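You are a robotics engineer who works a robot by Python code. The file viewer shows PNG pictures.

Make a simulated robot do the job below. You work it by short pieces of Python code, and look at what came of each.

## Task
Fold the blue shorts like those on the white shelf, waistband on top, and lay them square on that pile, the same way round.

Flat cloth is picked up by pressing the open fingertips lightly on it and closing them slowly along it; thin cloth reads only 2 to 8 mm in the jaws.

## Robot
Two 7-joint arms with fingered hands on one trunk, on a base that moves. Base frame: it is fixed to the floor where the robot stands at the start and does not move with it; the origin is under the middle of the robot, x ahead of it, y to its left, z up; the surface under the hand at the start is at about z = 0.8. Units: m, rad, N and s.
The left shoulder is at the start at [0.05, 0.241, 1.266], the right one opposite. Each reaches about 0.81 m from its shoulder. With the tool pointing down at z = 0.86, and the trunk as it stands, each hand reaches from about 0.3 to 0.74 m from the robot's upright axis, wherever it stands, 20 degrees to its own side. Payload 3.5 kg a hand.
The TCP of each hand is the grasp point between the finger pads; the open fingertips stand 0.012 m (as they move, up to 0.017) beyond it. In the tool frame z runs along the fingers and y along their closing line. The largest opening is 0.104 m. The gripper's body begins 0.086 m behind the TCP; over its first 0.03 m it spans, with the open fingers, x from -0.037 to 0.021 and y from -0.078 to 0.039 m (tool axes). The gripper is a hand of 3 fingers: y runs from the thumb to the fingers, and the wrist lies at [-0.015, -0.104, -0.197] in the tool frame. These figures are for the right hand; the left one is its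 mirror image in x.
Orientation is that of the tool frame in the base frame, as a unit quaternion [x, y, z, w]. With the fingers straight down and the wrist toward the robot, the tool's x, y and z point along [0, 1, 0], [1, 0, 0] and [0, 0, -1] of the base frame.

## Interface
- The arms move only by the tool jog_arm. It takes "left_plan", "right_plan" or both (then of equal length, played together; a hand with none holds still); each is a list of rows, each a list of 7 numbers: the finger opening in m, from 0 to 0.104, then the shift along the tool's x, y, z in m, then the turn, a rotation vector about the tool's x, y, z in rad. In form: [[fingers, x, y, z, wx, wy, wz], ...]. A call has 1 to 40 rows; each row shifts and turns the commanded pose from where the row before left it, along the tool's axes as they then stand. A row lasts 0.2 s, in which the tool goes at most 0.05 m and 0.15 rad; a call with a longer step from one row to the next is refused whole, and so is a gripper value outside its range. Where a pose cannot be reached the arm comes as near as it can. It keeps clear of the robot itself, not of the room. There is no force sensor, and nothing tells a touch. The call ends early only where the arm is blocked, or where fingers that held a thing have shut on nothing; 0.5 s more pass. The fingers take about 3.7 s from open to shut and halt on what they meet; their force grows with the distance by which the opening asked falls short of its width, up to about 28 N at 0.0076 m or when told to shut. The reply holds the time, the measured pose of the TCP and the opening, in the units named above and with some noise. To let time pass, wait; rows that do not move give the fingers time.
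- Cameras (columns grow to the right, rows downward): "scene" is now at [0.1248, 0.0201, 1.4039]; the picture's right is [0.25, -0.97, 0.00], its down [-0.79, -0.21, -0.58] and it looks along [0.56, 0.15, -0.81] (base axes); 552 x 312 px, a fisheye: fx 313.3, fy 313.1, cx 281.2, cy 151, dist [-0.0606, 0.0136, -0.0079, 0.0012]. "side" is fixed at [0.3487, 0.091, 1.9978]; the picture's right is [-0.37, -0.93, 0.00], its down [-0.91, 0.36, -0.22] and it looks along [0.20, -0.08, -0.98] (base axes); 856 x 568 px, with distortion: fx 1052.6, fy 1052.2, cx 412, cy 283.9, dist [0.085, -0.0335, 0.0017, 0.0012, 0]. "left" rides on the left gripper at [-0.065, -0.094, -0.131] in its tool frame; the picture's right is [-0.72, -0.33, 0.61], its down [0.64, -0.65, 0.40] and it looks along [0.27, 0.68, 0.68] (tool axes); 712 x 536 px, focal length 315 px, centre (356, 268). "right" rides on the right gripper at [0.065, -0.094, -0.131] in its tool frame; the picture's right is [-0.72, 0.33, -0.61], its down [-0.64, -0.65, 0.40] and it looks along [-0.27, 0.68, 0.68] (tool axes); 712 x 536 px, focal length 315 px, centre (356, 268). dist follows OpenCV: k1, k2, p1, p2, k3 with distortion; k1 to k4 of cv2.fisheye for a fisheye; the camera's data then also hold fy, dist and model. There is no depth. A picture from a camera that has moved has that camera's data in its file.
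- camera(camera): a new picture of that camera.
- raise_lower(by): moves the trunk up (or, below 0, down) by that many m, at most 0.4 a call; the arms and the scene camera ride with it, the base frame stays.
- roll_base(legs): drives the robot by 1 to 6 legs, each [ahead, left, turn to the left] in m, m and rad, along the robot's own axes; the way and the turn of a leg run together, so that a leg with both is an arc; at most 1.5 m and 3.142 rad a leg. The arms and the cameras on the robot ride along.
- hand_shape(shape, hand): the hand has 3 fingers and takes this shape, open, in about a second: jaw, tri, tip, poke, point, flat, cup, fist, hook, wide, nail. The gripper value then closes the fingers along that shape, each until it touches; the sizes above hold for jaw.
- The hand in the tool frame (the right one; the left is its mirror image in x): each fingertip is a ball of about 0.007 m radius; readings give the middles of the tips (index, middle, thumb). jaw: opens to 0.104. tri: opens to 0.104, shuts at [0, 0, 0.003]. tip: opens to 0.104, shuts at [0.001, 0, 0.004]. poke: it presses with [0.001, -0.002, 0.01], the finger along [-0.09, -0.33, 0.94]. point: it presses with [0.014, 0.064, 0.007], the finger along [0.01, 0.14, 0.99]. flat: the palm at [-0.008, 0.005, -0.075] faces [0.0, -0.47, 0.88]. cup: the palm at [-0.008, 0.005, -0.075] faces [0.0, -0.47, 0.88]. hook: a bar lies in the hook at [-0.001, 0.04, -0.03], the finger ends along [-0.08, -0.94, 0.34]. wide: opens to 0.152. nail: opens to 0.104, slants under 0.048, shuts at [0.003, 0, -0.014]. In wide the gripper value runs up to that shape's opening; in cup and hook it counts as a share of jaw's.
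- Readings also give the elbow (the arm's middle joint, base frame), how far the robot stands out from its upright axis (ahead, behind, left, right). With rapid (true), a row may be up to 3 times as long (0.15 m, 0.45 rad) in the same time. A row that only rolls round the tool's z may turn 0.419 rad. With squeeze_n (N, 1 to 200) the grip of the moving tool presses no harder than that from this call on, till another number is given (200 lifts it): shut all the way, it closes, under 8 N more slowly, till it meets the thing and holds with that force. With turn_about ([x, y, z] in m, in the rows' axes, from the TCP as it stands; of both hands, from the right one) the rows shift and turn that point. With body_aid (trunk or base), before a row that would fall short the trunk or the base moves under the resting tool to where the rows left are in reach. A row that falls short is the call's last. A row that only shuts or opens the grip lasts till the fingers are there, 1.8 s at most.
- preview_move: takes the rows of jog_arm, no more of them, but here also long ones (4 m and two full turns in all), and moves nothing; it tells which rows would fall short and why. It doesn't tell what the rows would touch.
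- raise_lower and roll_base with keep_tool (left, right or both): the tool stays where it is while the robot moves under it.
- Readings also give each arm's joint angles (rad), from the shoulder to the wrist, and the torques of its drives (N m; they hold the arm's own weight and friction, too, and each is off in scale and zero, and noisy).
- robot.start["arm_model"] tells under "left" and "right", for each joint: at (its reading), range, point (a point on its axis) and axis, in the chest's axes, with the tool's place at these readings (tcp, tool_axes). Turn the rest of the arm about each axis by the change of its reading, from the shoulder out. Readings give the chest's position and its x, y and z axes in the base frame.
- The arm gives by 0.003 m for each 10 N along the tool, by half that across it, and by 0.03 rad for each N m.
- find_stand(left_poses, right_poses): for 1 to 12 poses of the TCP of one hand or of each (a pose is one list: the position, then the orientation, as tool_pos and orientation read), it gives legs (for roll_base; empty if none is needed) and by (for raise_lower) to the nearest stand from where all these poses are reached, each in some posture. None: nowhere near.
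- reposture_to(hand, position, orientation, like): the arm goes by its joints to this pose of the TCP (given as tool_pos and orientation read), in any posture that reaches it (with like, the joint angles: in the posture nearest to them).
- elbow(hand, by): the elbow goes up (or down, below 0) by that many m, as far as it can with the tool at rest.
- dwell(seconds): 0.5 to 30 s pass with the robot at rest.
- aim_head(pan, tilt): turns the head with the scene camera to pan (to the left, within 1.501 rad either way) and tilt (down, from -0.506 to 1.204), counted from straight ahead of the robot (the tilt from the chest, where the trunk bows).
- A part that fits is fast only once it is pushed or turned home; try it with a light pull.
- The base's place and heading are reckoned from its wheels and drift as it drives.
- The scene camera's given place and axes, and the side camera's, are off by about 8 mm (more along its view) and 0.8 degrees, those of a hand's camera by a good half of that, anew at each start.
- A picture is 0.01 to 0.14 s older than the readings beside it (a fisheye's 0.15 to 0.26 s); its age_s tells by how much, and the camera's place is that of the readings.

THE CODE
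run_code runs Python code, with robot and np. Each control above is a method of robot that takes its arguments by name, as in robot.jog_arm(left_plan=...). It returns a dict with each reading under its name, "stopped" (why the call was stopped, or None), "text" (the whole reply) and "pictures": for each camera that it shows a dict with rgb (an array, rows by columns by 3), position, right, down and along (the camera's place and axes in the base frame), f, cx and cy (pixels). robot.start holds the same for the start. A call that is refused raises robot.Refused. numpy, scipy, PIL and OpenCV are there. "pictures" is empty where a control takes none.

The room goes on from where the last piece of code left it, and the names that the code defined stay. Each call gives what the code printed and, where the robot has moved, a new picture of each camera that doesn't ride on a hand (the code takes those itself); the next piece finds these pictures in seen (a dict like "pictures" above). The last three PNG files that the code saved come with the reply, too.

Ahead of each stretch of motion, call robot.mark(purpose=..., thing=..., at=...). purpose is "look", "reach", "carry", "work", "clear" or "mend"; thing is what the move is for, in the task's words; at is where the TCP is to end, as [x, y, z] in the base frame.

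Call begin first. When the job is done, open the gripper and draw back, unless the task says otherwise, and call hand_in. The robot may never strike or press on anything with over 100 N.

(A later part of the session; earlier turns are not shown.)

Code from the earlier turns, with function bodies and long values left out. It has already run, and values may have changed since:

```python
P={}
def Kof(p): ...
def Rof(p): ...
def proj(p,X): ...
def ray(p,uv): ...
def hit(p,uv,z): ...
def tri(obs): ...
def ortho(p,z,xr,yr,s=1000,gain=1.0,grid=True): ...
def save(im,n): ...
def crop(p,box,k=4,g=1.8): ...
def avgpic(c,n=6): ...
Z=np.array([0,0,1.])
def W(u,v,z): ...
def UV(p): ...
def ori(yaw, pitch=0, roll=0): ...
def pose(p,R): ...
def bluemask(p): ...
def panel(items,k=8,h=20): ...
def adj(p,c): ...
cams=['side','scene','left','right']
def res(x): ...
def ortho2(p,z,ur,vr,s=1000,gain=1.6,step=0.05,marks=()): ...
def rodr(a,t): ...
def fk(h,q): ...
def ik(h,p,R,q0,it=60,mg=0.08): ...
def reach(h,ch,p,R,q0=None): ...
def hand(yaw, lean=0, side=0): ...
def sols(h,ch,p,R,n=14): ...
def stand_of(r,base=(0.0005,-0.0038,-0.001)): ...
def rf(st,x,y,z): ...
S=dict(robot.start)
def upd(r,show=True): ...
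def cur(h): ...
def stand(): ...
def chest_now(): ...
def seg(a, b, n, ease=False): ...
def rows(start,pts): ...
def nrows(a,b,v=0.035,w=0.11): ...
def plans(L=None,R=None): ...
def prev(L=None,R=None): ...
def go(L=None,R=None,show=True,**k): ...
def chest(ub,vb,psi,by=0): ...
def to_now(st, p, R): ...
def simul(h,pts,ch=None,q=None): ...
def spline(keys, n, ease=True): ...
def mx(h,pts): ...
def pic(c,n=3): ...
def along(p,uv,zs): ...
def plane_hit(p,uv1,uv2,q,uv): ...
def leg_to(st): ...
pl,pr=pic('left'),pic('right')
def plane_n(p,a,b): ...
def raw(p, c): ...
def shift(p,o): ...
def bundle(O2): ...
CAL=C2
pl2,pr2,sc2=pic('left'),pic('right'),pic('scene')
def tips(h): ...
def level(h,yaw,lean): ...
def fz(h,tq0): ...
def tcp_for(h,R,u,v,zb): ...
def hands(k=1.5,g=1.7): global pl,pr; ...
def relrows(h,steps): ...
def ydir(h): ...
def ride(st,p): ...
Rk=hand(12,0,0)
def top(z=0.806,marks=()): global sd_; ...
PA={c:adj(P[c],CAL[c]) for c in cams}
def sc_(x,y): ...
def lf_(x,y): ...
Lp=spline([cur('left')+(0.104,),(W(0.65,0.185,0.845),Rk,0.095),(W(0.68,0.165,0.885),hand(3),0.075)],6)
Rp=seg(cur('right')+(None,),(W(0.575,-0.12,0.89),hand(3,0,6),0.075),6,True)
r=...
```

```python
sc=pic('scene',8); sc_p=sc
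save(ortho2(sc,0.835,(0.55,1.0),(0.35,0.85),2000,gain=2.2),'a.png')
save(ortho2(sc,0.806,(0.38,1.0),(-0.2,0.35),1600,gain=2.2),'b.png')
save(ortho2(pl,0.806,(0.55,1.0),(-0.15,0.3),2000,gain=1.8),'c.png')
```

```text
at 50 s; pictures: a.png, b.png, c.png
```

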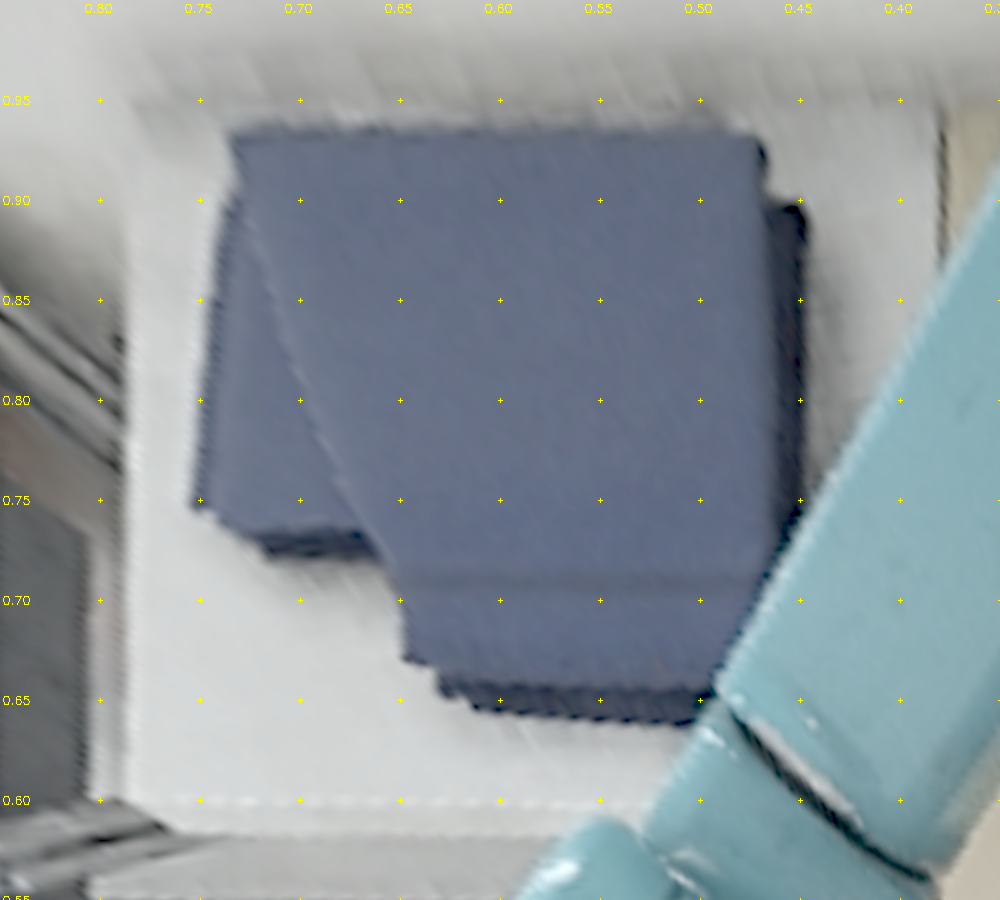

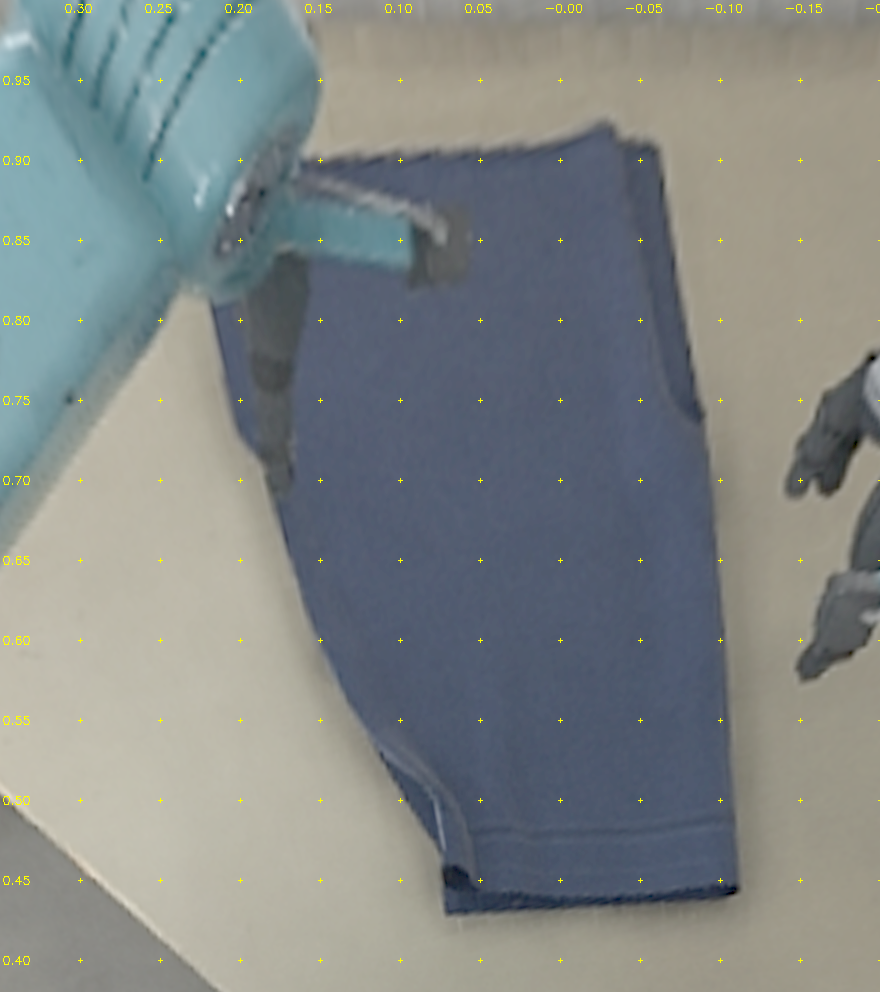

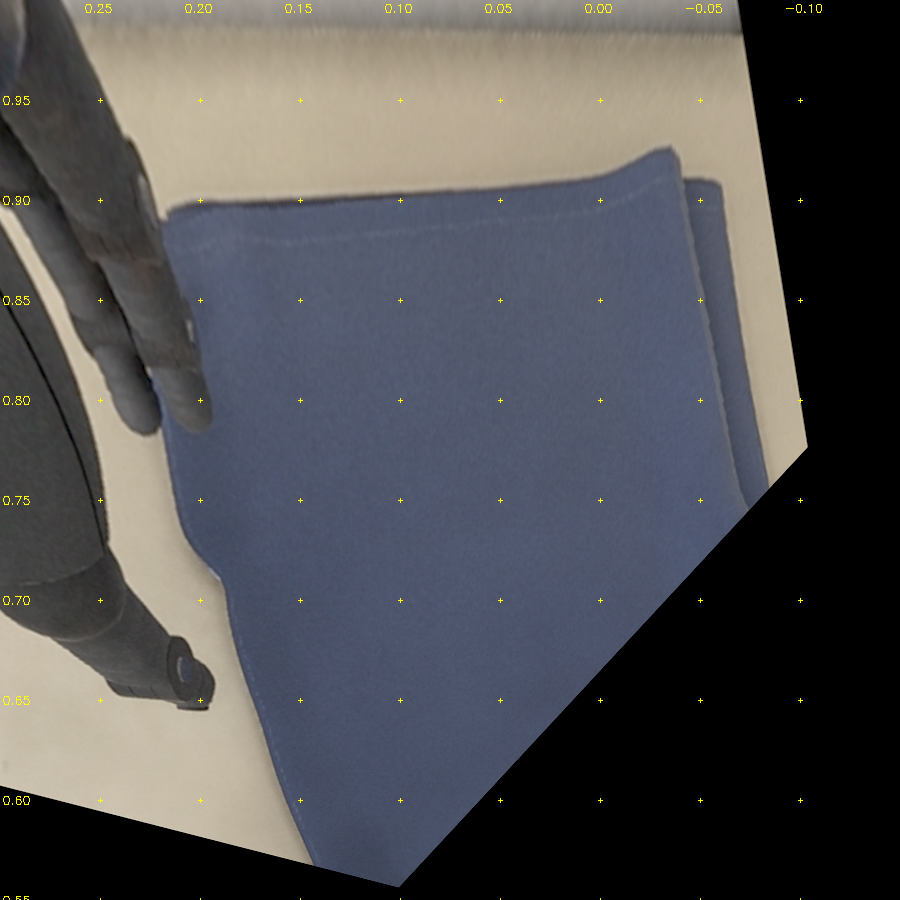

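```python
TQ={h:np.array(S[h+'_joint torques']) for h in('left','right')}
sL=level('left',2.8,0); sR=level('right',2.8,0); print(sL,sR)
RL3=hand(2.8,0,sL); RR3=hand(2.8,0,sR)
gL=tcp_for('left',RL3,0.704,0.143,0.8065); gR=tcp_for('right',RR3,0.713,-0.047,0.8065)
Lp=spline([cur('left')+(.075,),(gL+[0,0,0.035],RL3,.075)],7)+seg((gL+[0,0,0.035],RL3,.075),(gL+[0,0,0.01],RL3,.075),2)+seg((gL+[0,0,0.01],RL3,.075),(gL,RL3,.075),2)
Rp=spline([cur('right')+(.075,),(gR+W(-0.02,-0.008,0.055),RR3,.075),(gR+[0,0,0.035],RR3,.075)],7)+seg((gR+[0,0,0.035],RR3,.075),(gR+[0,0,0.01],RR3,.075),2)+seg((gR+[0,0,0.01],RR3,.075),(gR,RR3,.075),2)
r=prev(Lp,Rp)
if 'every row' in r['text']:
    robot.mark(purpose='reach',thing='blue shorts',at=list(map(float,gR)))
    go(Lp,Rp)
    for h in('left','right'): print(h,fz(h,TQ[h]),UV(tips(h)))
    hands(); top(marks=np.r_[UV(tips('left')),UV(tips('right'))])
```

```text
0.5 0.5
every row is in reach
left fingertips at the last pose, as now bent (base frame): [[0.674, 0.356, 0.807], [0.668, 0.372, 0.807], [0.587, 0.33, 0.807]]
right fingertips at the last pose, as now bent (base frame): [[0.735, 0.188, 0.807], [0.741, 0.172, 0.807], [0.653, 0.152, 0.807]]
t 52.9 stopped None
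  left uvz [0.7044 0.1427 0.8144] w 0.0737 elb [0.388 0.337 0.998] q [ 1.    0.07 -0.95  1.17  0.21 -1.25  0.89] tq [8.97, -1.53, 3.06, 1.9, 0.07, 0.1, 0.06]
  right uvz [ 0.713  -0.0467  0.8137] w 0.0746 elb [ 0.403 -0.255  1.038] q [ 1.13  0.48 -1.22  1.36  0.55 -1.08  0.93] tq [12.82, -0.01, 3.33, 1.39, -0.17, 0.11, -0.02]
  err left [ 0.4 -0.3  4. ] mm 0.31 deg
  err right [-0.   0.3  3.3] mm 0.28 deg
left (array([-1.8,  1.5,  9.3]), array([7.1])) [[0.7496 0.1394 0.8111]
 [0.749  0.1563 0.8106]
 [0.6592 0.1402 0.8109]]
right (array([ 3.3, -0. , -2.9]), array([0.1])) [[ 0.7574 -0.0381  0.8106]
 [ 0.7574 -0.056   0.81  ]
 [ 0.6672 -0.0493  0.8106]]
at 53 s; pictures: scene, side, a.png, b.png, c.png
```

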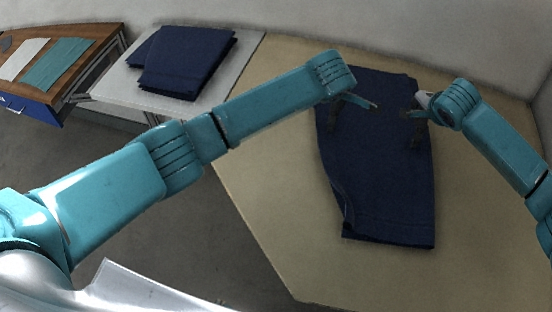

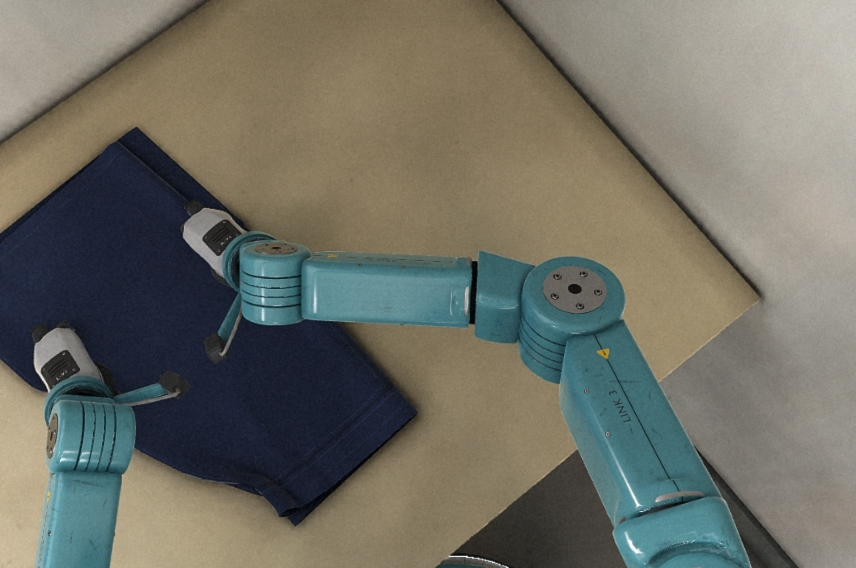

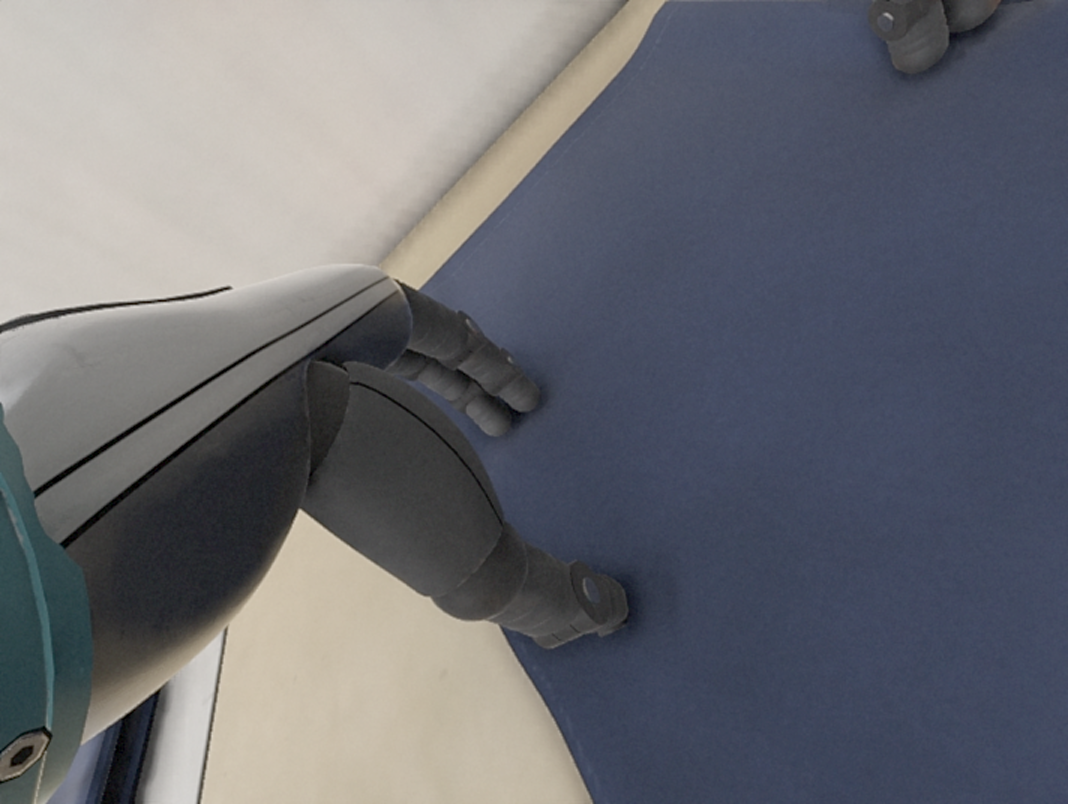

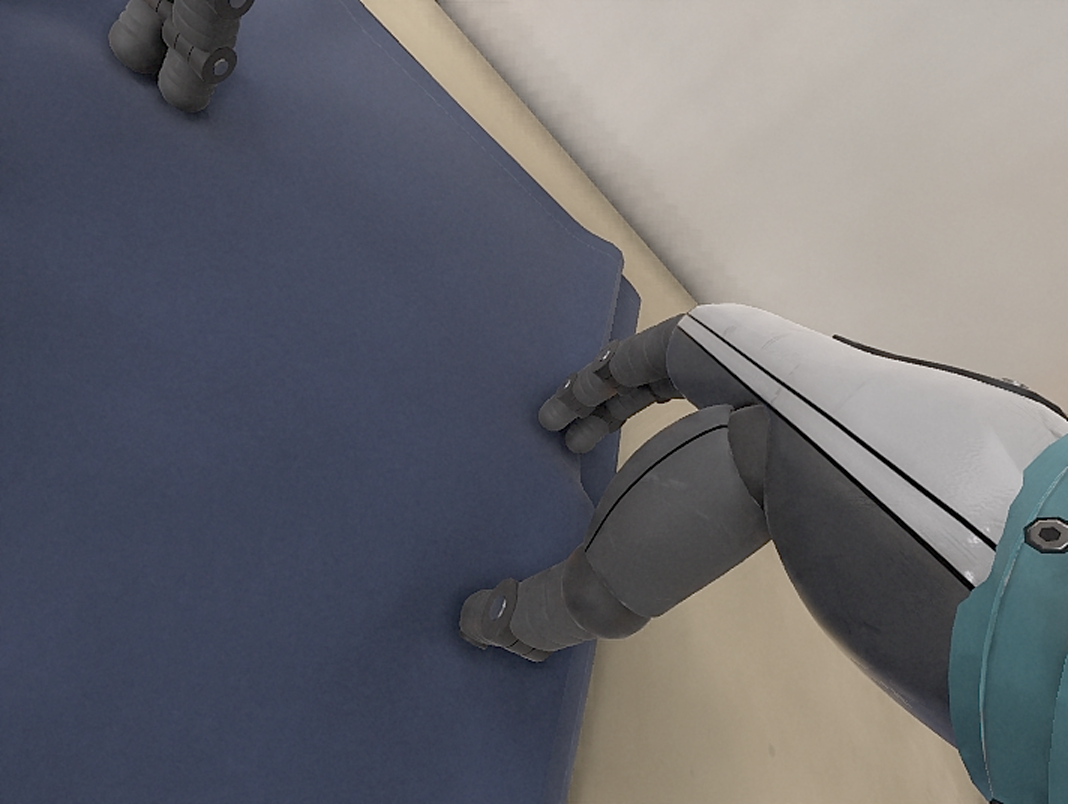

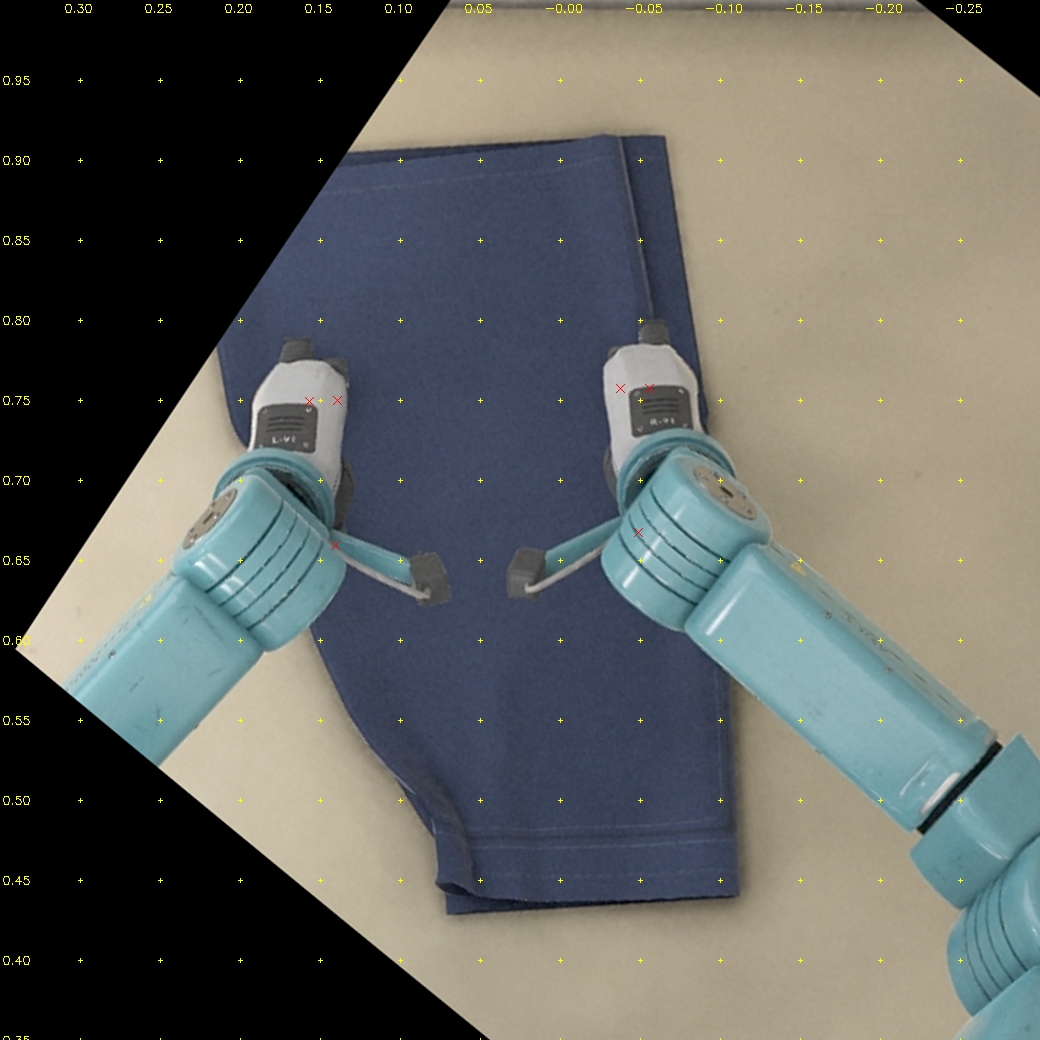

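```python
gs=list(np.linspace(0.07,0.0,14))+[0]
st_=[(g,0*Z) for g in gs]
robot.mark(purpose='work',thing='blue shorts',at=list(map(float,gR)))
r=upd(robot.jog_arm(left_plan=relrows('left',st_),right_plan=relrows('right',st_)))
for h in('left','right'): print(h,fz(h,TQ[h]),UV(tips(h)))
hands(); top()
```

```text
t 60.8 stopped None
  left uvz [0.7044 0.1429 0.8142] w 0.0101 elb [0.388 0.337 0.998] q [ 1.    0.07 -0.95  1.17  0.2  -1.25  0.89] tq [9.74, -1.67, 3.25, 2.47, 0.23, 0.09, -0.03]
  right uvz [ 0.7128 -0.0464  0.8137] w 0.0114 elb [ 0.403 -0.255  1.038] q [ 1.13  0.48 -1.22  1.36  0.55 -1.08  0.93] tq [12.33, 0.43, 3.37, 1.53, -0.13, -0.01, 0.05]
left (array([0.1, 1.4, 7.1]), array([6.6])) [[0.7168 0.136  0.8117]
 [0.7145 0.1544 0.8111]
 [0.6988 0.1402 0.8134]]
right (array([ 3.8,  0.1, -2.8]), array([0.7])) [[ 0.7247 -0.0418  0.8103]
 [ 0.7251 -0.0562  0.8106]
 [ 0.7067 -0.0457  0.8122]]
at 62 s; pictures: scene, side, a.png, b.png, c.png
```

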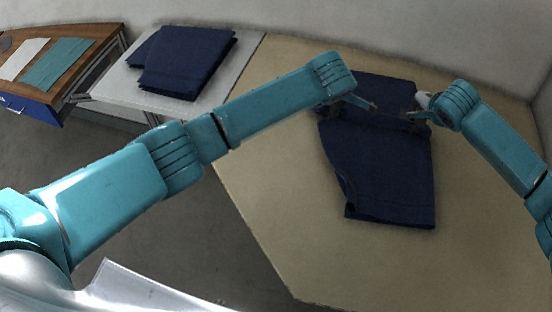

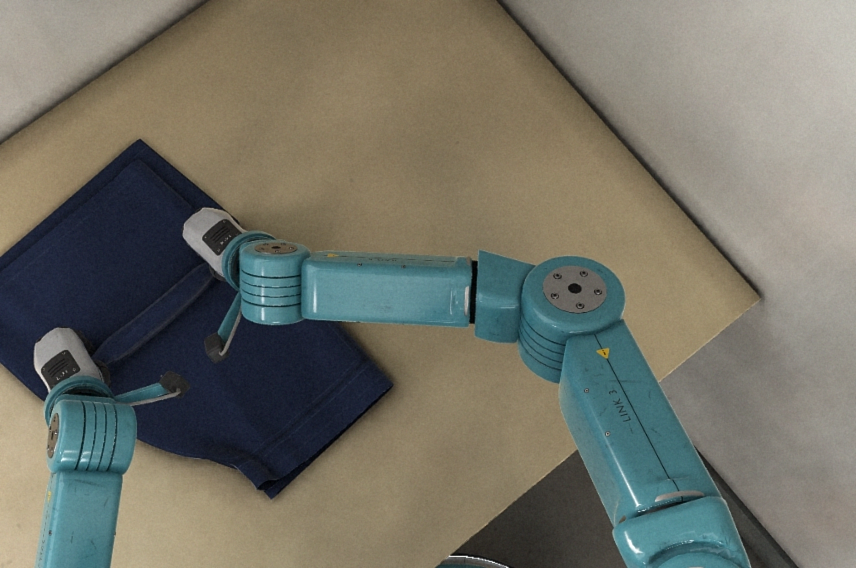

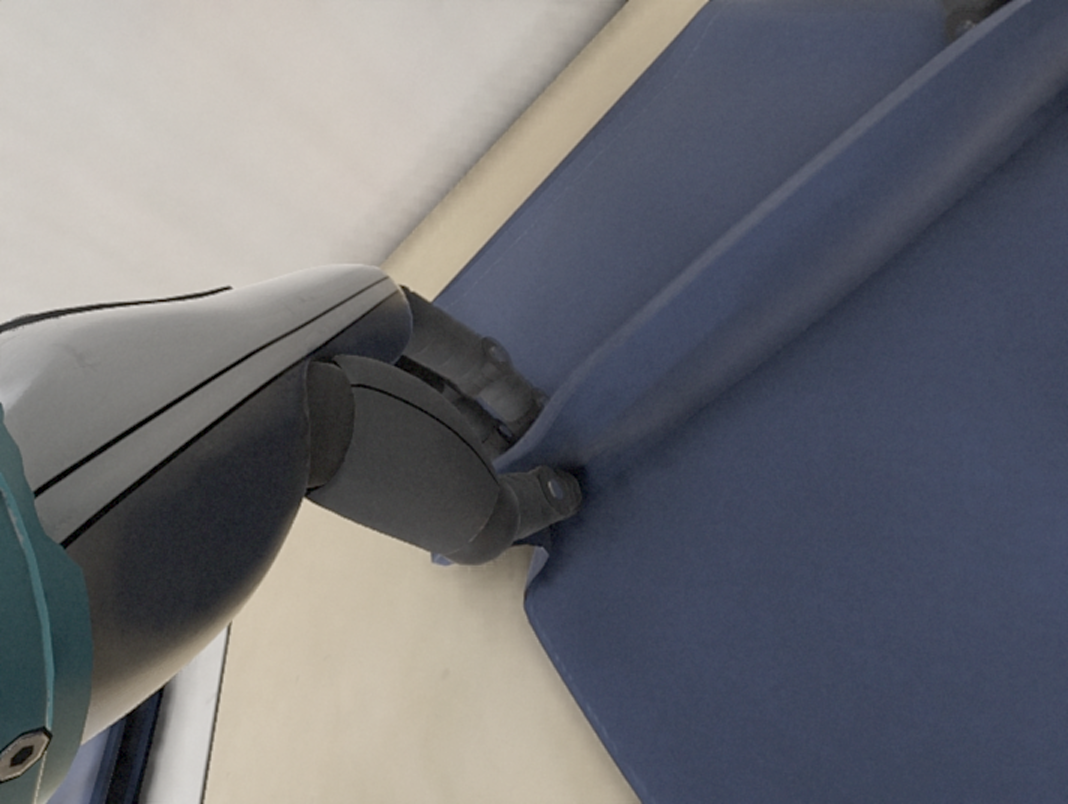

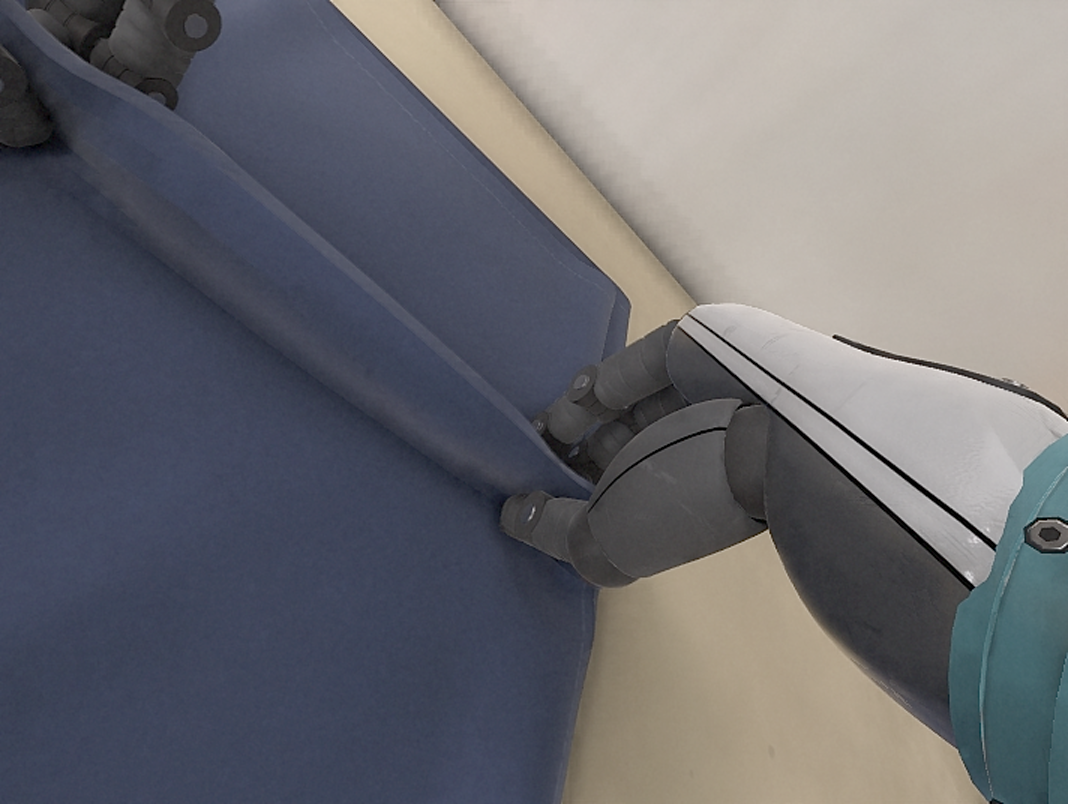

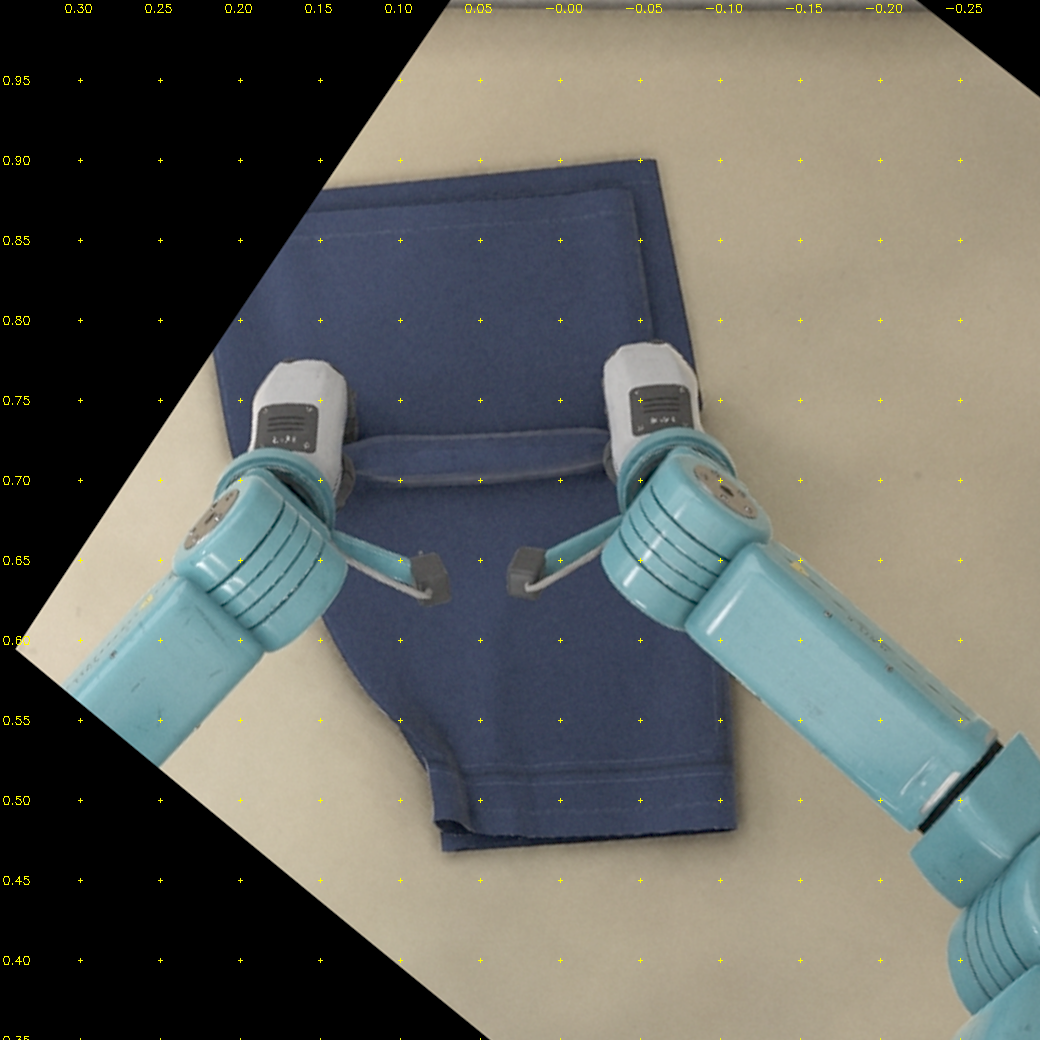

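```python
H0={h:cur(h) for h in('left','right')}
Lp=seg(H0['left']+(0,),(H0['left'][0]+W(-0.012,0.0005,0.185),H0['left'][1],0),10,True)
Rp=seg(H0['right']+(0,),(H0['right'][0]+W(-0.012,-0.0015,0.185),H0['right'][1],0),10,True)
r=prev(Lp,Rp)
if 'every row' in r['text']:
    robot.mark(purpose='carry',thing='blue shorts',at=list(map(float,Rp[-1][0])))
    go(Lp,Rp); hands()
    save(crop(pic('scene'),(230,0,500,240),4,2.0),'c.png')
```

```text
every row is in reach
left fingertips at the last pose, as now bent (base frame): [[0.632, 0.339, 0.993], [0.626, 0.358, 0.993], [0.613, 0.338, 0.995]]
right fingertips at the last pose, as now bent (base frame): [[0.691, 0.176, 0.992], [0.699, 0.155, 0.992], [0.675, 0.162, 0.994]]
t 64.7 stopped None
  left uvz [0.6932 0.1433 0.996 ] w 0.0062 elb [0.428 0.348 1.07 ] q [ 1.26  0.1  -0.86  1.44  0.4  -1.69  0.85] tq [14.87, -0.39, 5.94, 2.76, -0.9, 0.08, -0.11]
  right uvz [ 0.7015 -0.0479  0.9961] w 0.0057 elb [ 0.425 -0.275  1.112] q [ 1.4   0.54 -1.08  1.61  0.78 -1.48  0.88] tq [16.23, 1.01, 5.57, 0.66, -0.99, -0.09, -0.07]
  err left [ 0.8 -0.2 -3.2] mm 0.26 deg
  err right [ 0.7 -0.  -2.6] mm 0.23 deg
at 66 s; pictures: scene, side, a.png, b.png, c.png
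```

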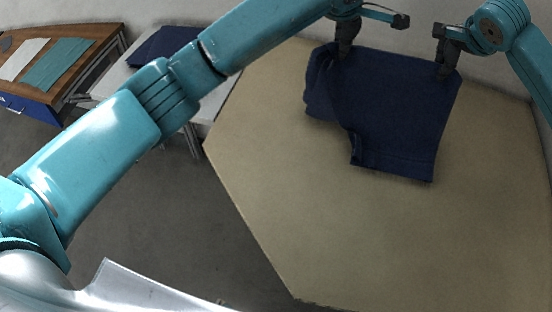

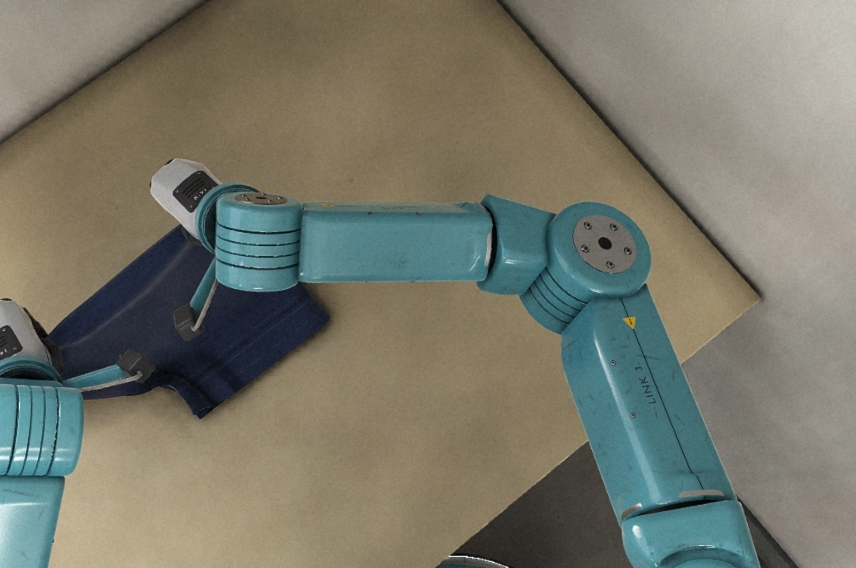

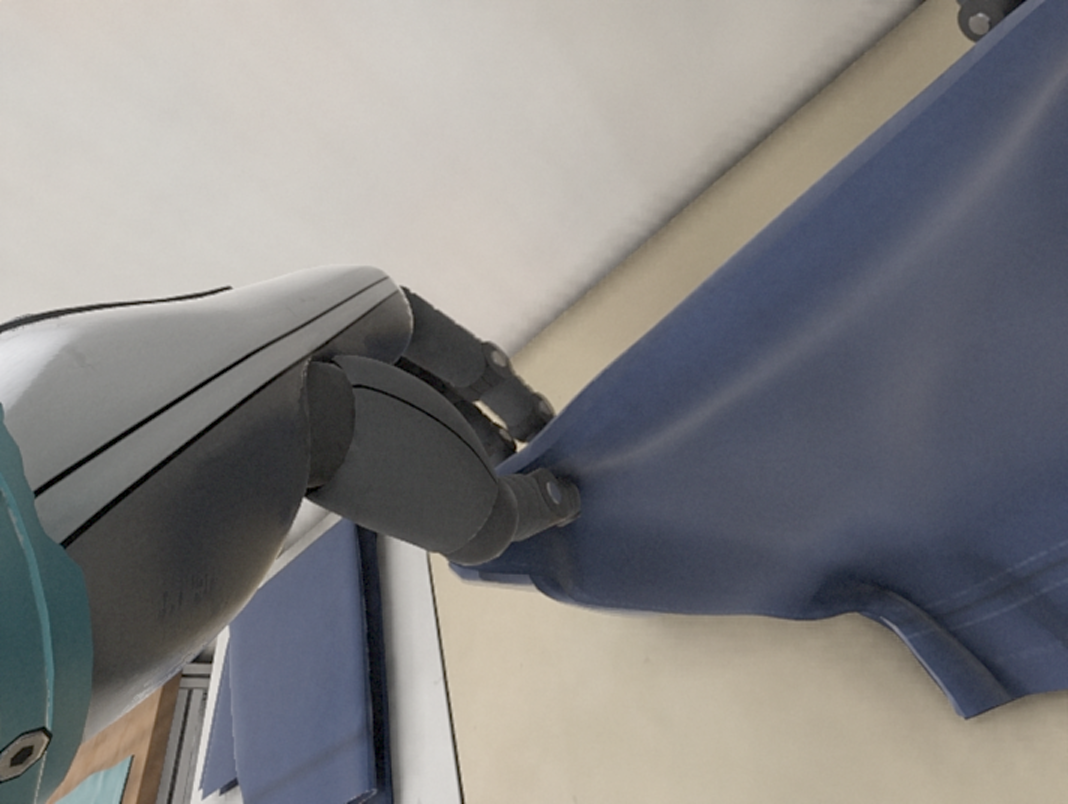

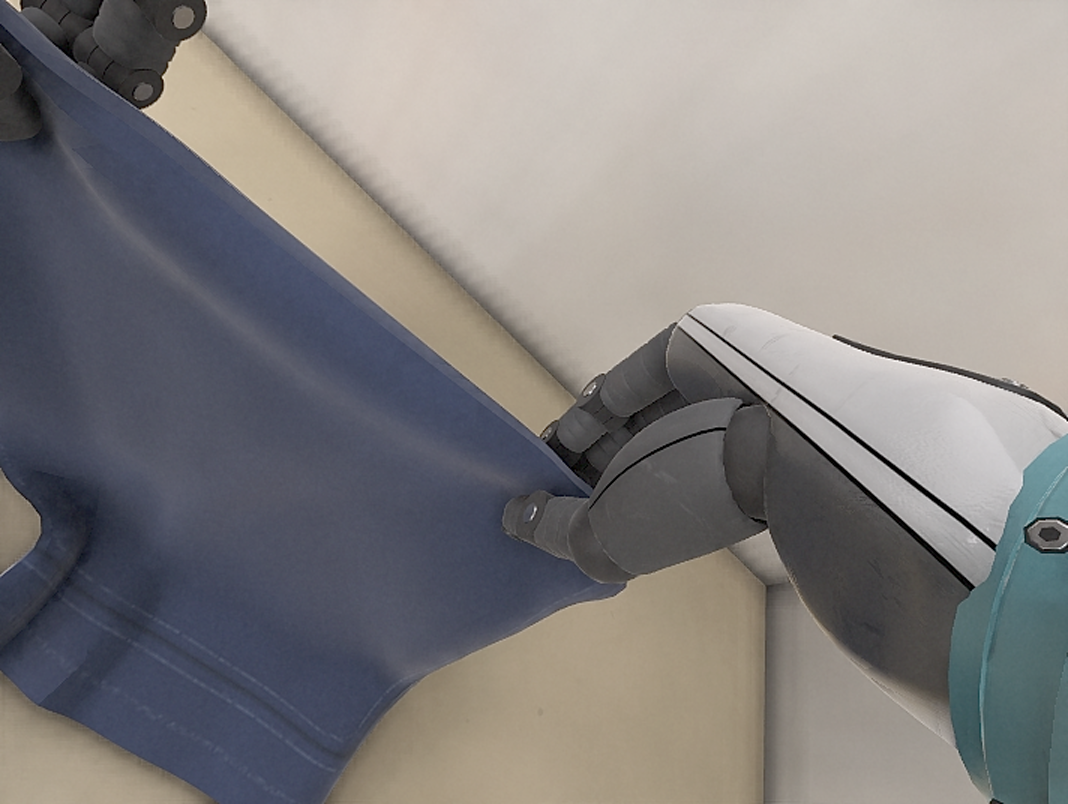

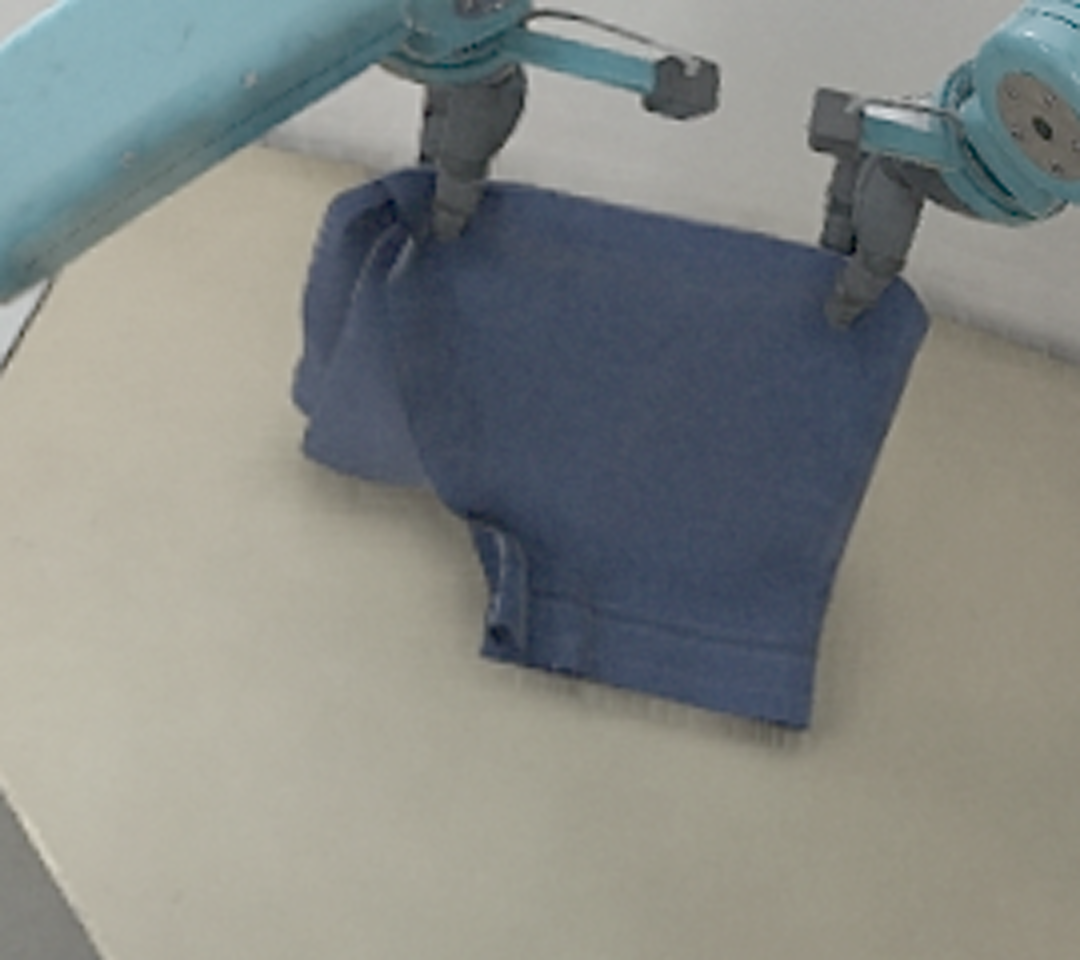

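```python
VP=0.463+0.046+0.0955   # middle between the hands over the pile
path=[(0.625,1.10),(0.70,1.035),(0.76,0.99),(0.83,0.93),(0.885,0.875),(0.903,0.856)]
for by in (0.08,0.12,0.16):
  for ub in (0.25,0.28,0.31):
    ch=chest(ub,VP,0,by); q=np.array(S['right_joint angles']); s_=''
    for u,z in [(0.8,1.1),(0.7,1.1)]+path:
        q,e,pts=reach('right',ch,W(u,VP-0.0955,z),hand(0),q)
        if (u,z) in (path[0],path[1],path[-1]): s_+=' | %.3f %s'%(e,np.round(q[[1,3,5]],2))
    print(by,ub,s_)
```

```text
0.08 0.25  | 0.000 [ 0.56  2.43 -1.93] | 0.000 [ 0.59  2.16 -1.66] | 0.000 [ 0.15  0.8  -0.83]
0.08 0.28  | 0.019 [ 0.51  2.43 -1.93] | 0.000 [ 0.61  2.27 -1.68] | 0.000 [ 0.26  1.06 -0.9 ]
0.08 0.31  | 0.038 [ 0.44  2.43 -1.93] | 0.000 [ 0.61  2.38 -1.7 ] | 0.000 [ 0.33  1.25 -0.95]
0.12 0.25  | 0.000 [ 0.56  2.4  -1.93] | 0.000 [ 0.58  2.1  -1.62] | 0.000 [-0.09  0.29 -0.61]
0.12 0.28  | 0.014 [ 0.54  2.43 -1.93] | 0.000 [ 0.61  2.21 -1.64] | 0.000 [ 0.15  0.8  -0.77]
0.12 0.31  | 0.034 [ 0.47  2.43 -1.93] | 0.000 [ 0.61  2.31 -1.65] | 0.000 [ 0.25  1.05 -0.84]
0.16 0.25  | 0.000 [ 0.57  2.35 -1.87] | 0.000 [ 0.56  2.01 -1.55] | 0.025 [-0.12  0.2  -0.5 ]
0.16 0.28  | 0.003 [ 0.56  2.43 -1.93] | 0.000 [ 0.59  2.12 -1.6 ] | 0.002 [-0.13  0.2  -0.51]
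0.16 0.31  | 0.024 [ 0.51  2.43 -1.93] | 0.000 [ 0.61  2.22 -1.61] | 0.000 [ 0.13  0.76 -0.7 ]
at 66 s; pictures: none, as the robot has not moved
```

```python
robot.mark(purpose='carry',thing='blue shorts',at=list(map(float,W(0.47,0.0,1.105))))
r=upd(robot.raise_lower(by=0.09)); print(S['chest position'])
s0=stand(); half=np.linalg.norm(cur('left')[0]-cur('right')[0])/2; print(half)
RL4=hand(s0[2],0,0.5)
tL=rf(s0,0.385,half,1.108); tR=rf(s0,0.385,-half,1.108)
Lp=spline([cur('left')+(0,),(W(0.65,0.152,1.108),RL4,0),(tL,RL4,0)],12); Rp=spline([cur('right')+(0,),(W(0.657,-0.039,1.108),RL4,0),(tR,RL4,0)],12)
print([round(float(np.linalg.norm(a[0]-b[0])),4) for a,b in zip(Lp,Rp)])
r=prev(Lp,Rp)
if 'every row' in r['text']:
    go(Lp,Rp)
```

```text
t 67.9 stopped None
  left uvz [0.6937 0.143  1.0839] w 0.0053 elb [0.394 0.301 1.142] q [ 1.11 -0.07 -0.6   1.3   0.14 -1.67  0.61] tq [15.25, -0.59, 4.46, 4.56, -0.98, 0.13, -0.13]
  right uvz [ 0.702  -0.0481  1.0839] w 0.0057 elb [ 0.404 -0.229  1.157] q [ 1.16  0.36 -0.74  1.48  0.56 -1.58  0.62] tq [17.16, 1.08, 4.72, 2.77, -1.08, 0.04, -0.07]
[0.0791, 0.1208, 1.2757]
0.09565437784022224
[0.1913, 0.1913, 0.1913, 0.1913, 0.1913, 0.1913, 0.1913, 0.1913, 0.1913, 0.1913, 0.1913, 0.1913]
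every row is in reach
left fingertips at the last pose, as now bent (base frame): [[0.393, 0.325, 1.105], [0.386, 0.341, 1.107], [0.374, 0.324, 1.107]]
right fingertips at the last pose, as now bent (base frame): [[0.453, 0.154, 1.105], [0.457, 0.139, 1.105], [0.436, 0.145, 1.106]]
t 70.9 stopped None
  left uvz [0.4618 0.1995 1.1089] w 0.0053 elb [0.385 0.472 1.206] q [ 1.35  0.54 -1.16  2.41  0.88 -2.    1.54] tq [10.64, 0.4, 5.75, 0.2, -0.59, -0.47, -0.03]
  right uvz [0.4677 0.0087 1.1087] w 0.0057 elb [ 0.407 -0.268  1.206] q [ 1.36  0.52 -1.16  2.4   0.87 -2.    1.54] tq [12.86, 0.94, 4.27, -0.02, -0.66, -0.52, -0.02]
  err left [-0.3  0.5  0.9] mm 0.34 deg
  err right [0.2 0.9 0.7] mm 0.48 deg
at 71 s; pictures: scene, side
```

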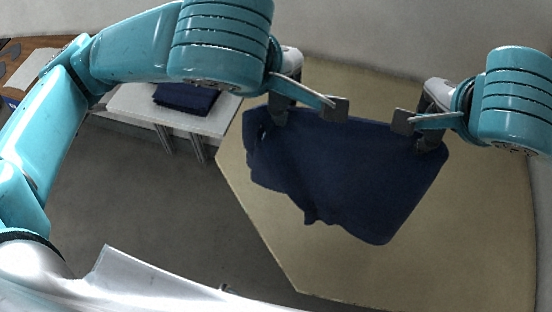

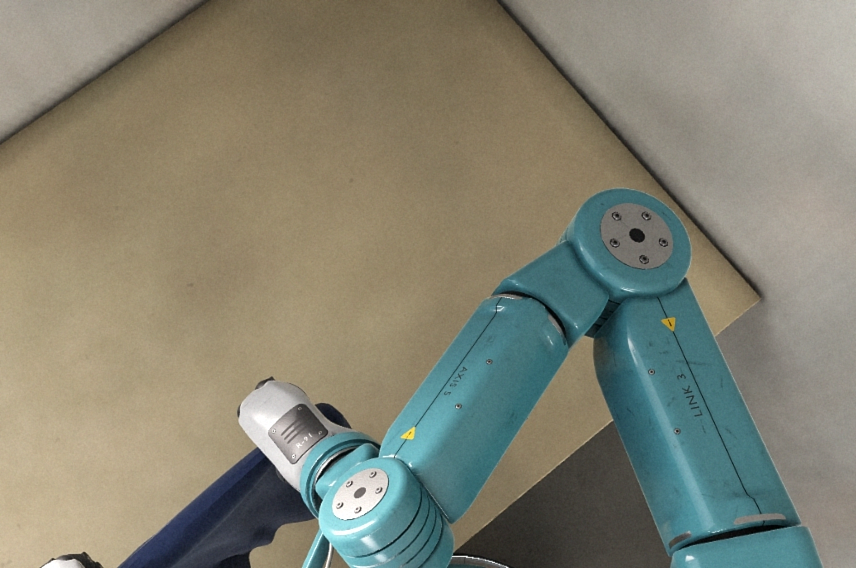

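```python
robot.mark(purpose='carry',thing='blue shorts',at=list(map(float,W(0.635,0.506,1.108))))
r=upd(robot.roll_base(legs=[leg_to((0.25,0.60,0.3))])); print(stand())
pl,pr,sc=pic('left',1),pic('right',1),pic('scene',1)
save(crop(pl,(0,0,712,536),1.5,1.7),'a.png');save(crop(pr,(0,0,712,536),1.5,1.7),'b.png');save(crop(sc,(100,0,552,312),3,2.0),'c.png')
```

```text
t 74.4 stopped None
  left uvz [0.6317 0.6905 1.1089] w 0.0053 elb [0.562 0.964 1.206] q [ 1.35  0.54 -1.15  2.41  0.88 -2.01  1.54] tq [11.09, 0.74, 6.07, 0.56, -0.73, -0.41, 0.0]
  right uvz [0.6318 0.4996 1.1081] w 0.0057 elb [0.563 0.224 1.206] q [ 1.36  0.52 -1.17  2.4   0.87 -2.    1.54] tq [12.05, 0.47, 4.15, 0.1, -0.79, -0.54, 0.0]
(np.float64(0.25134318354751184), np.float64(0.5961250741951741), np.float64(-0.28315348461455303))
at 75 s; pictures: scene, side, a.png, b.png, c.png
```

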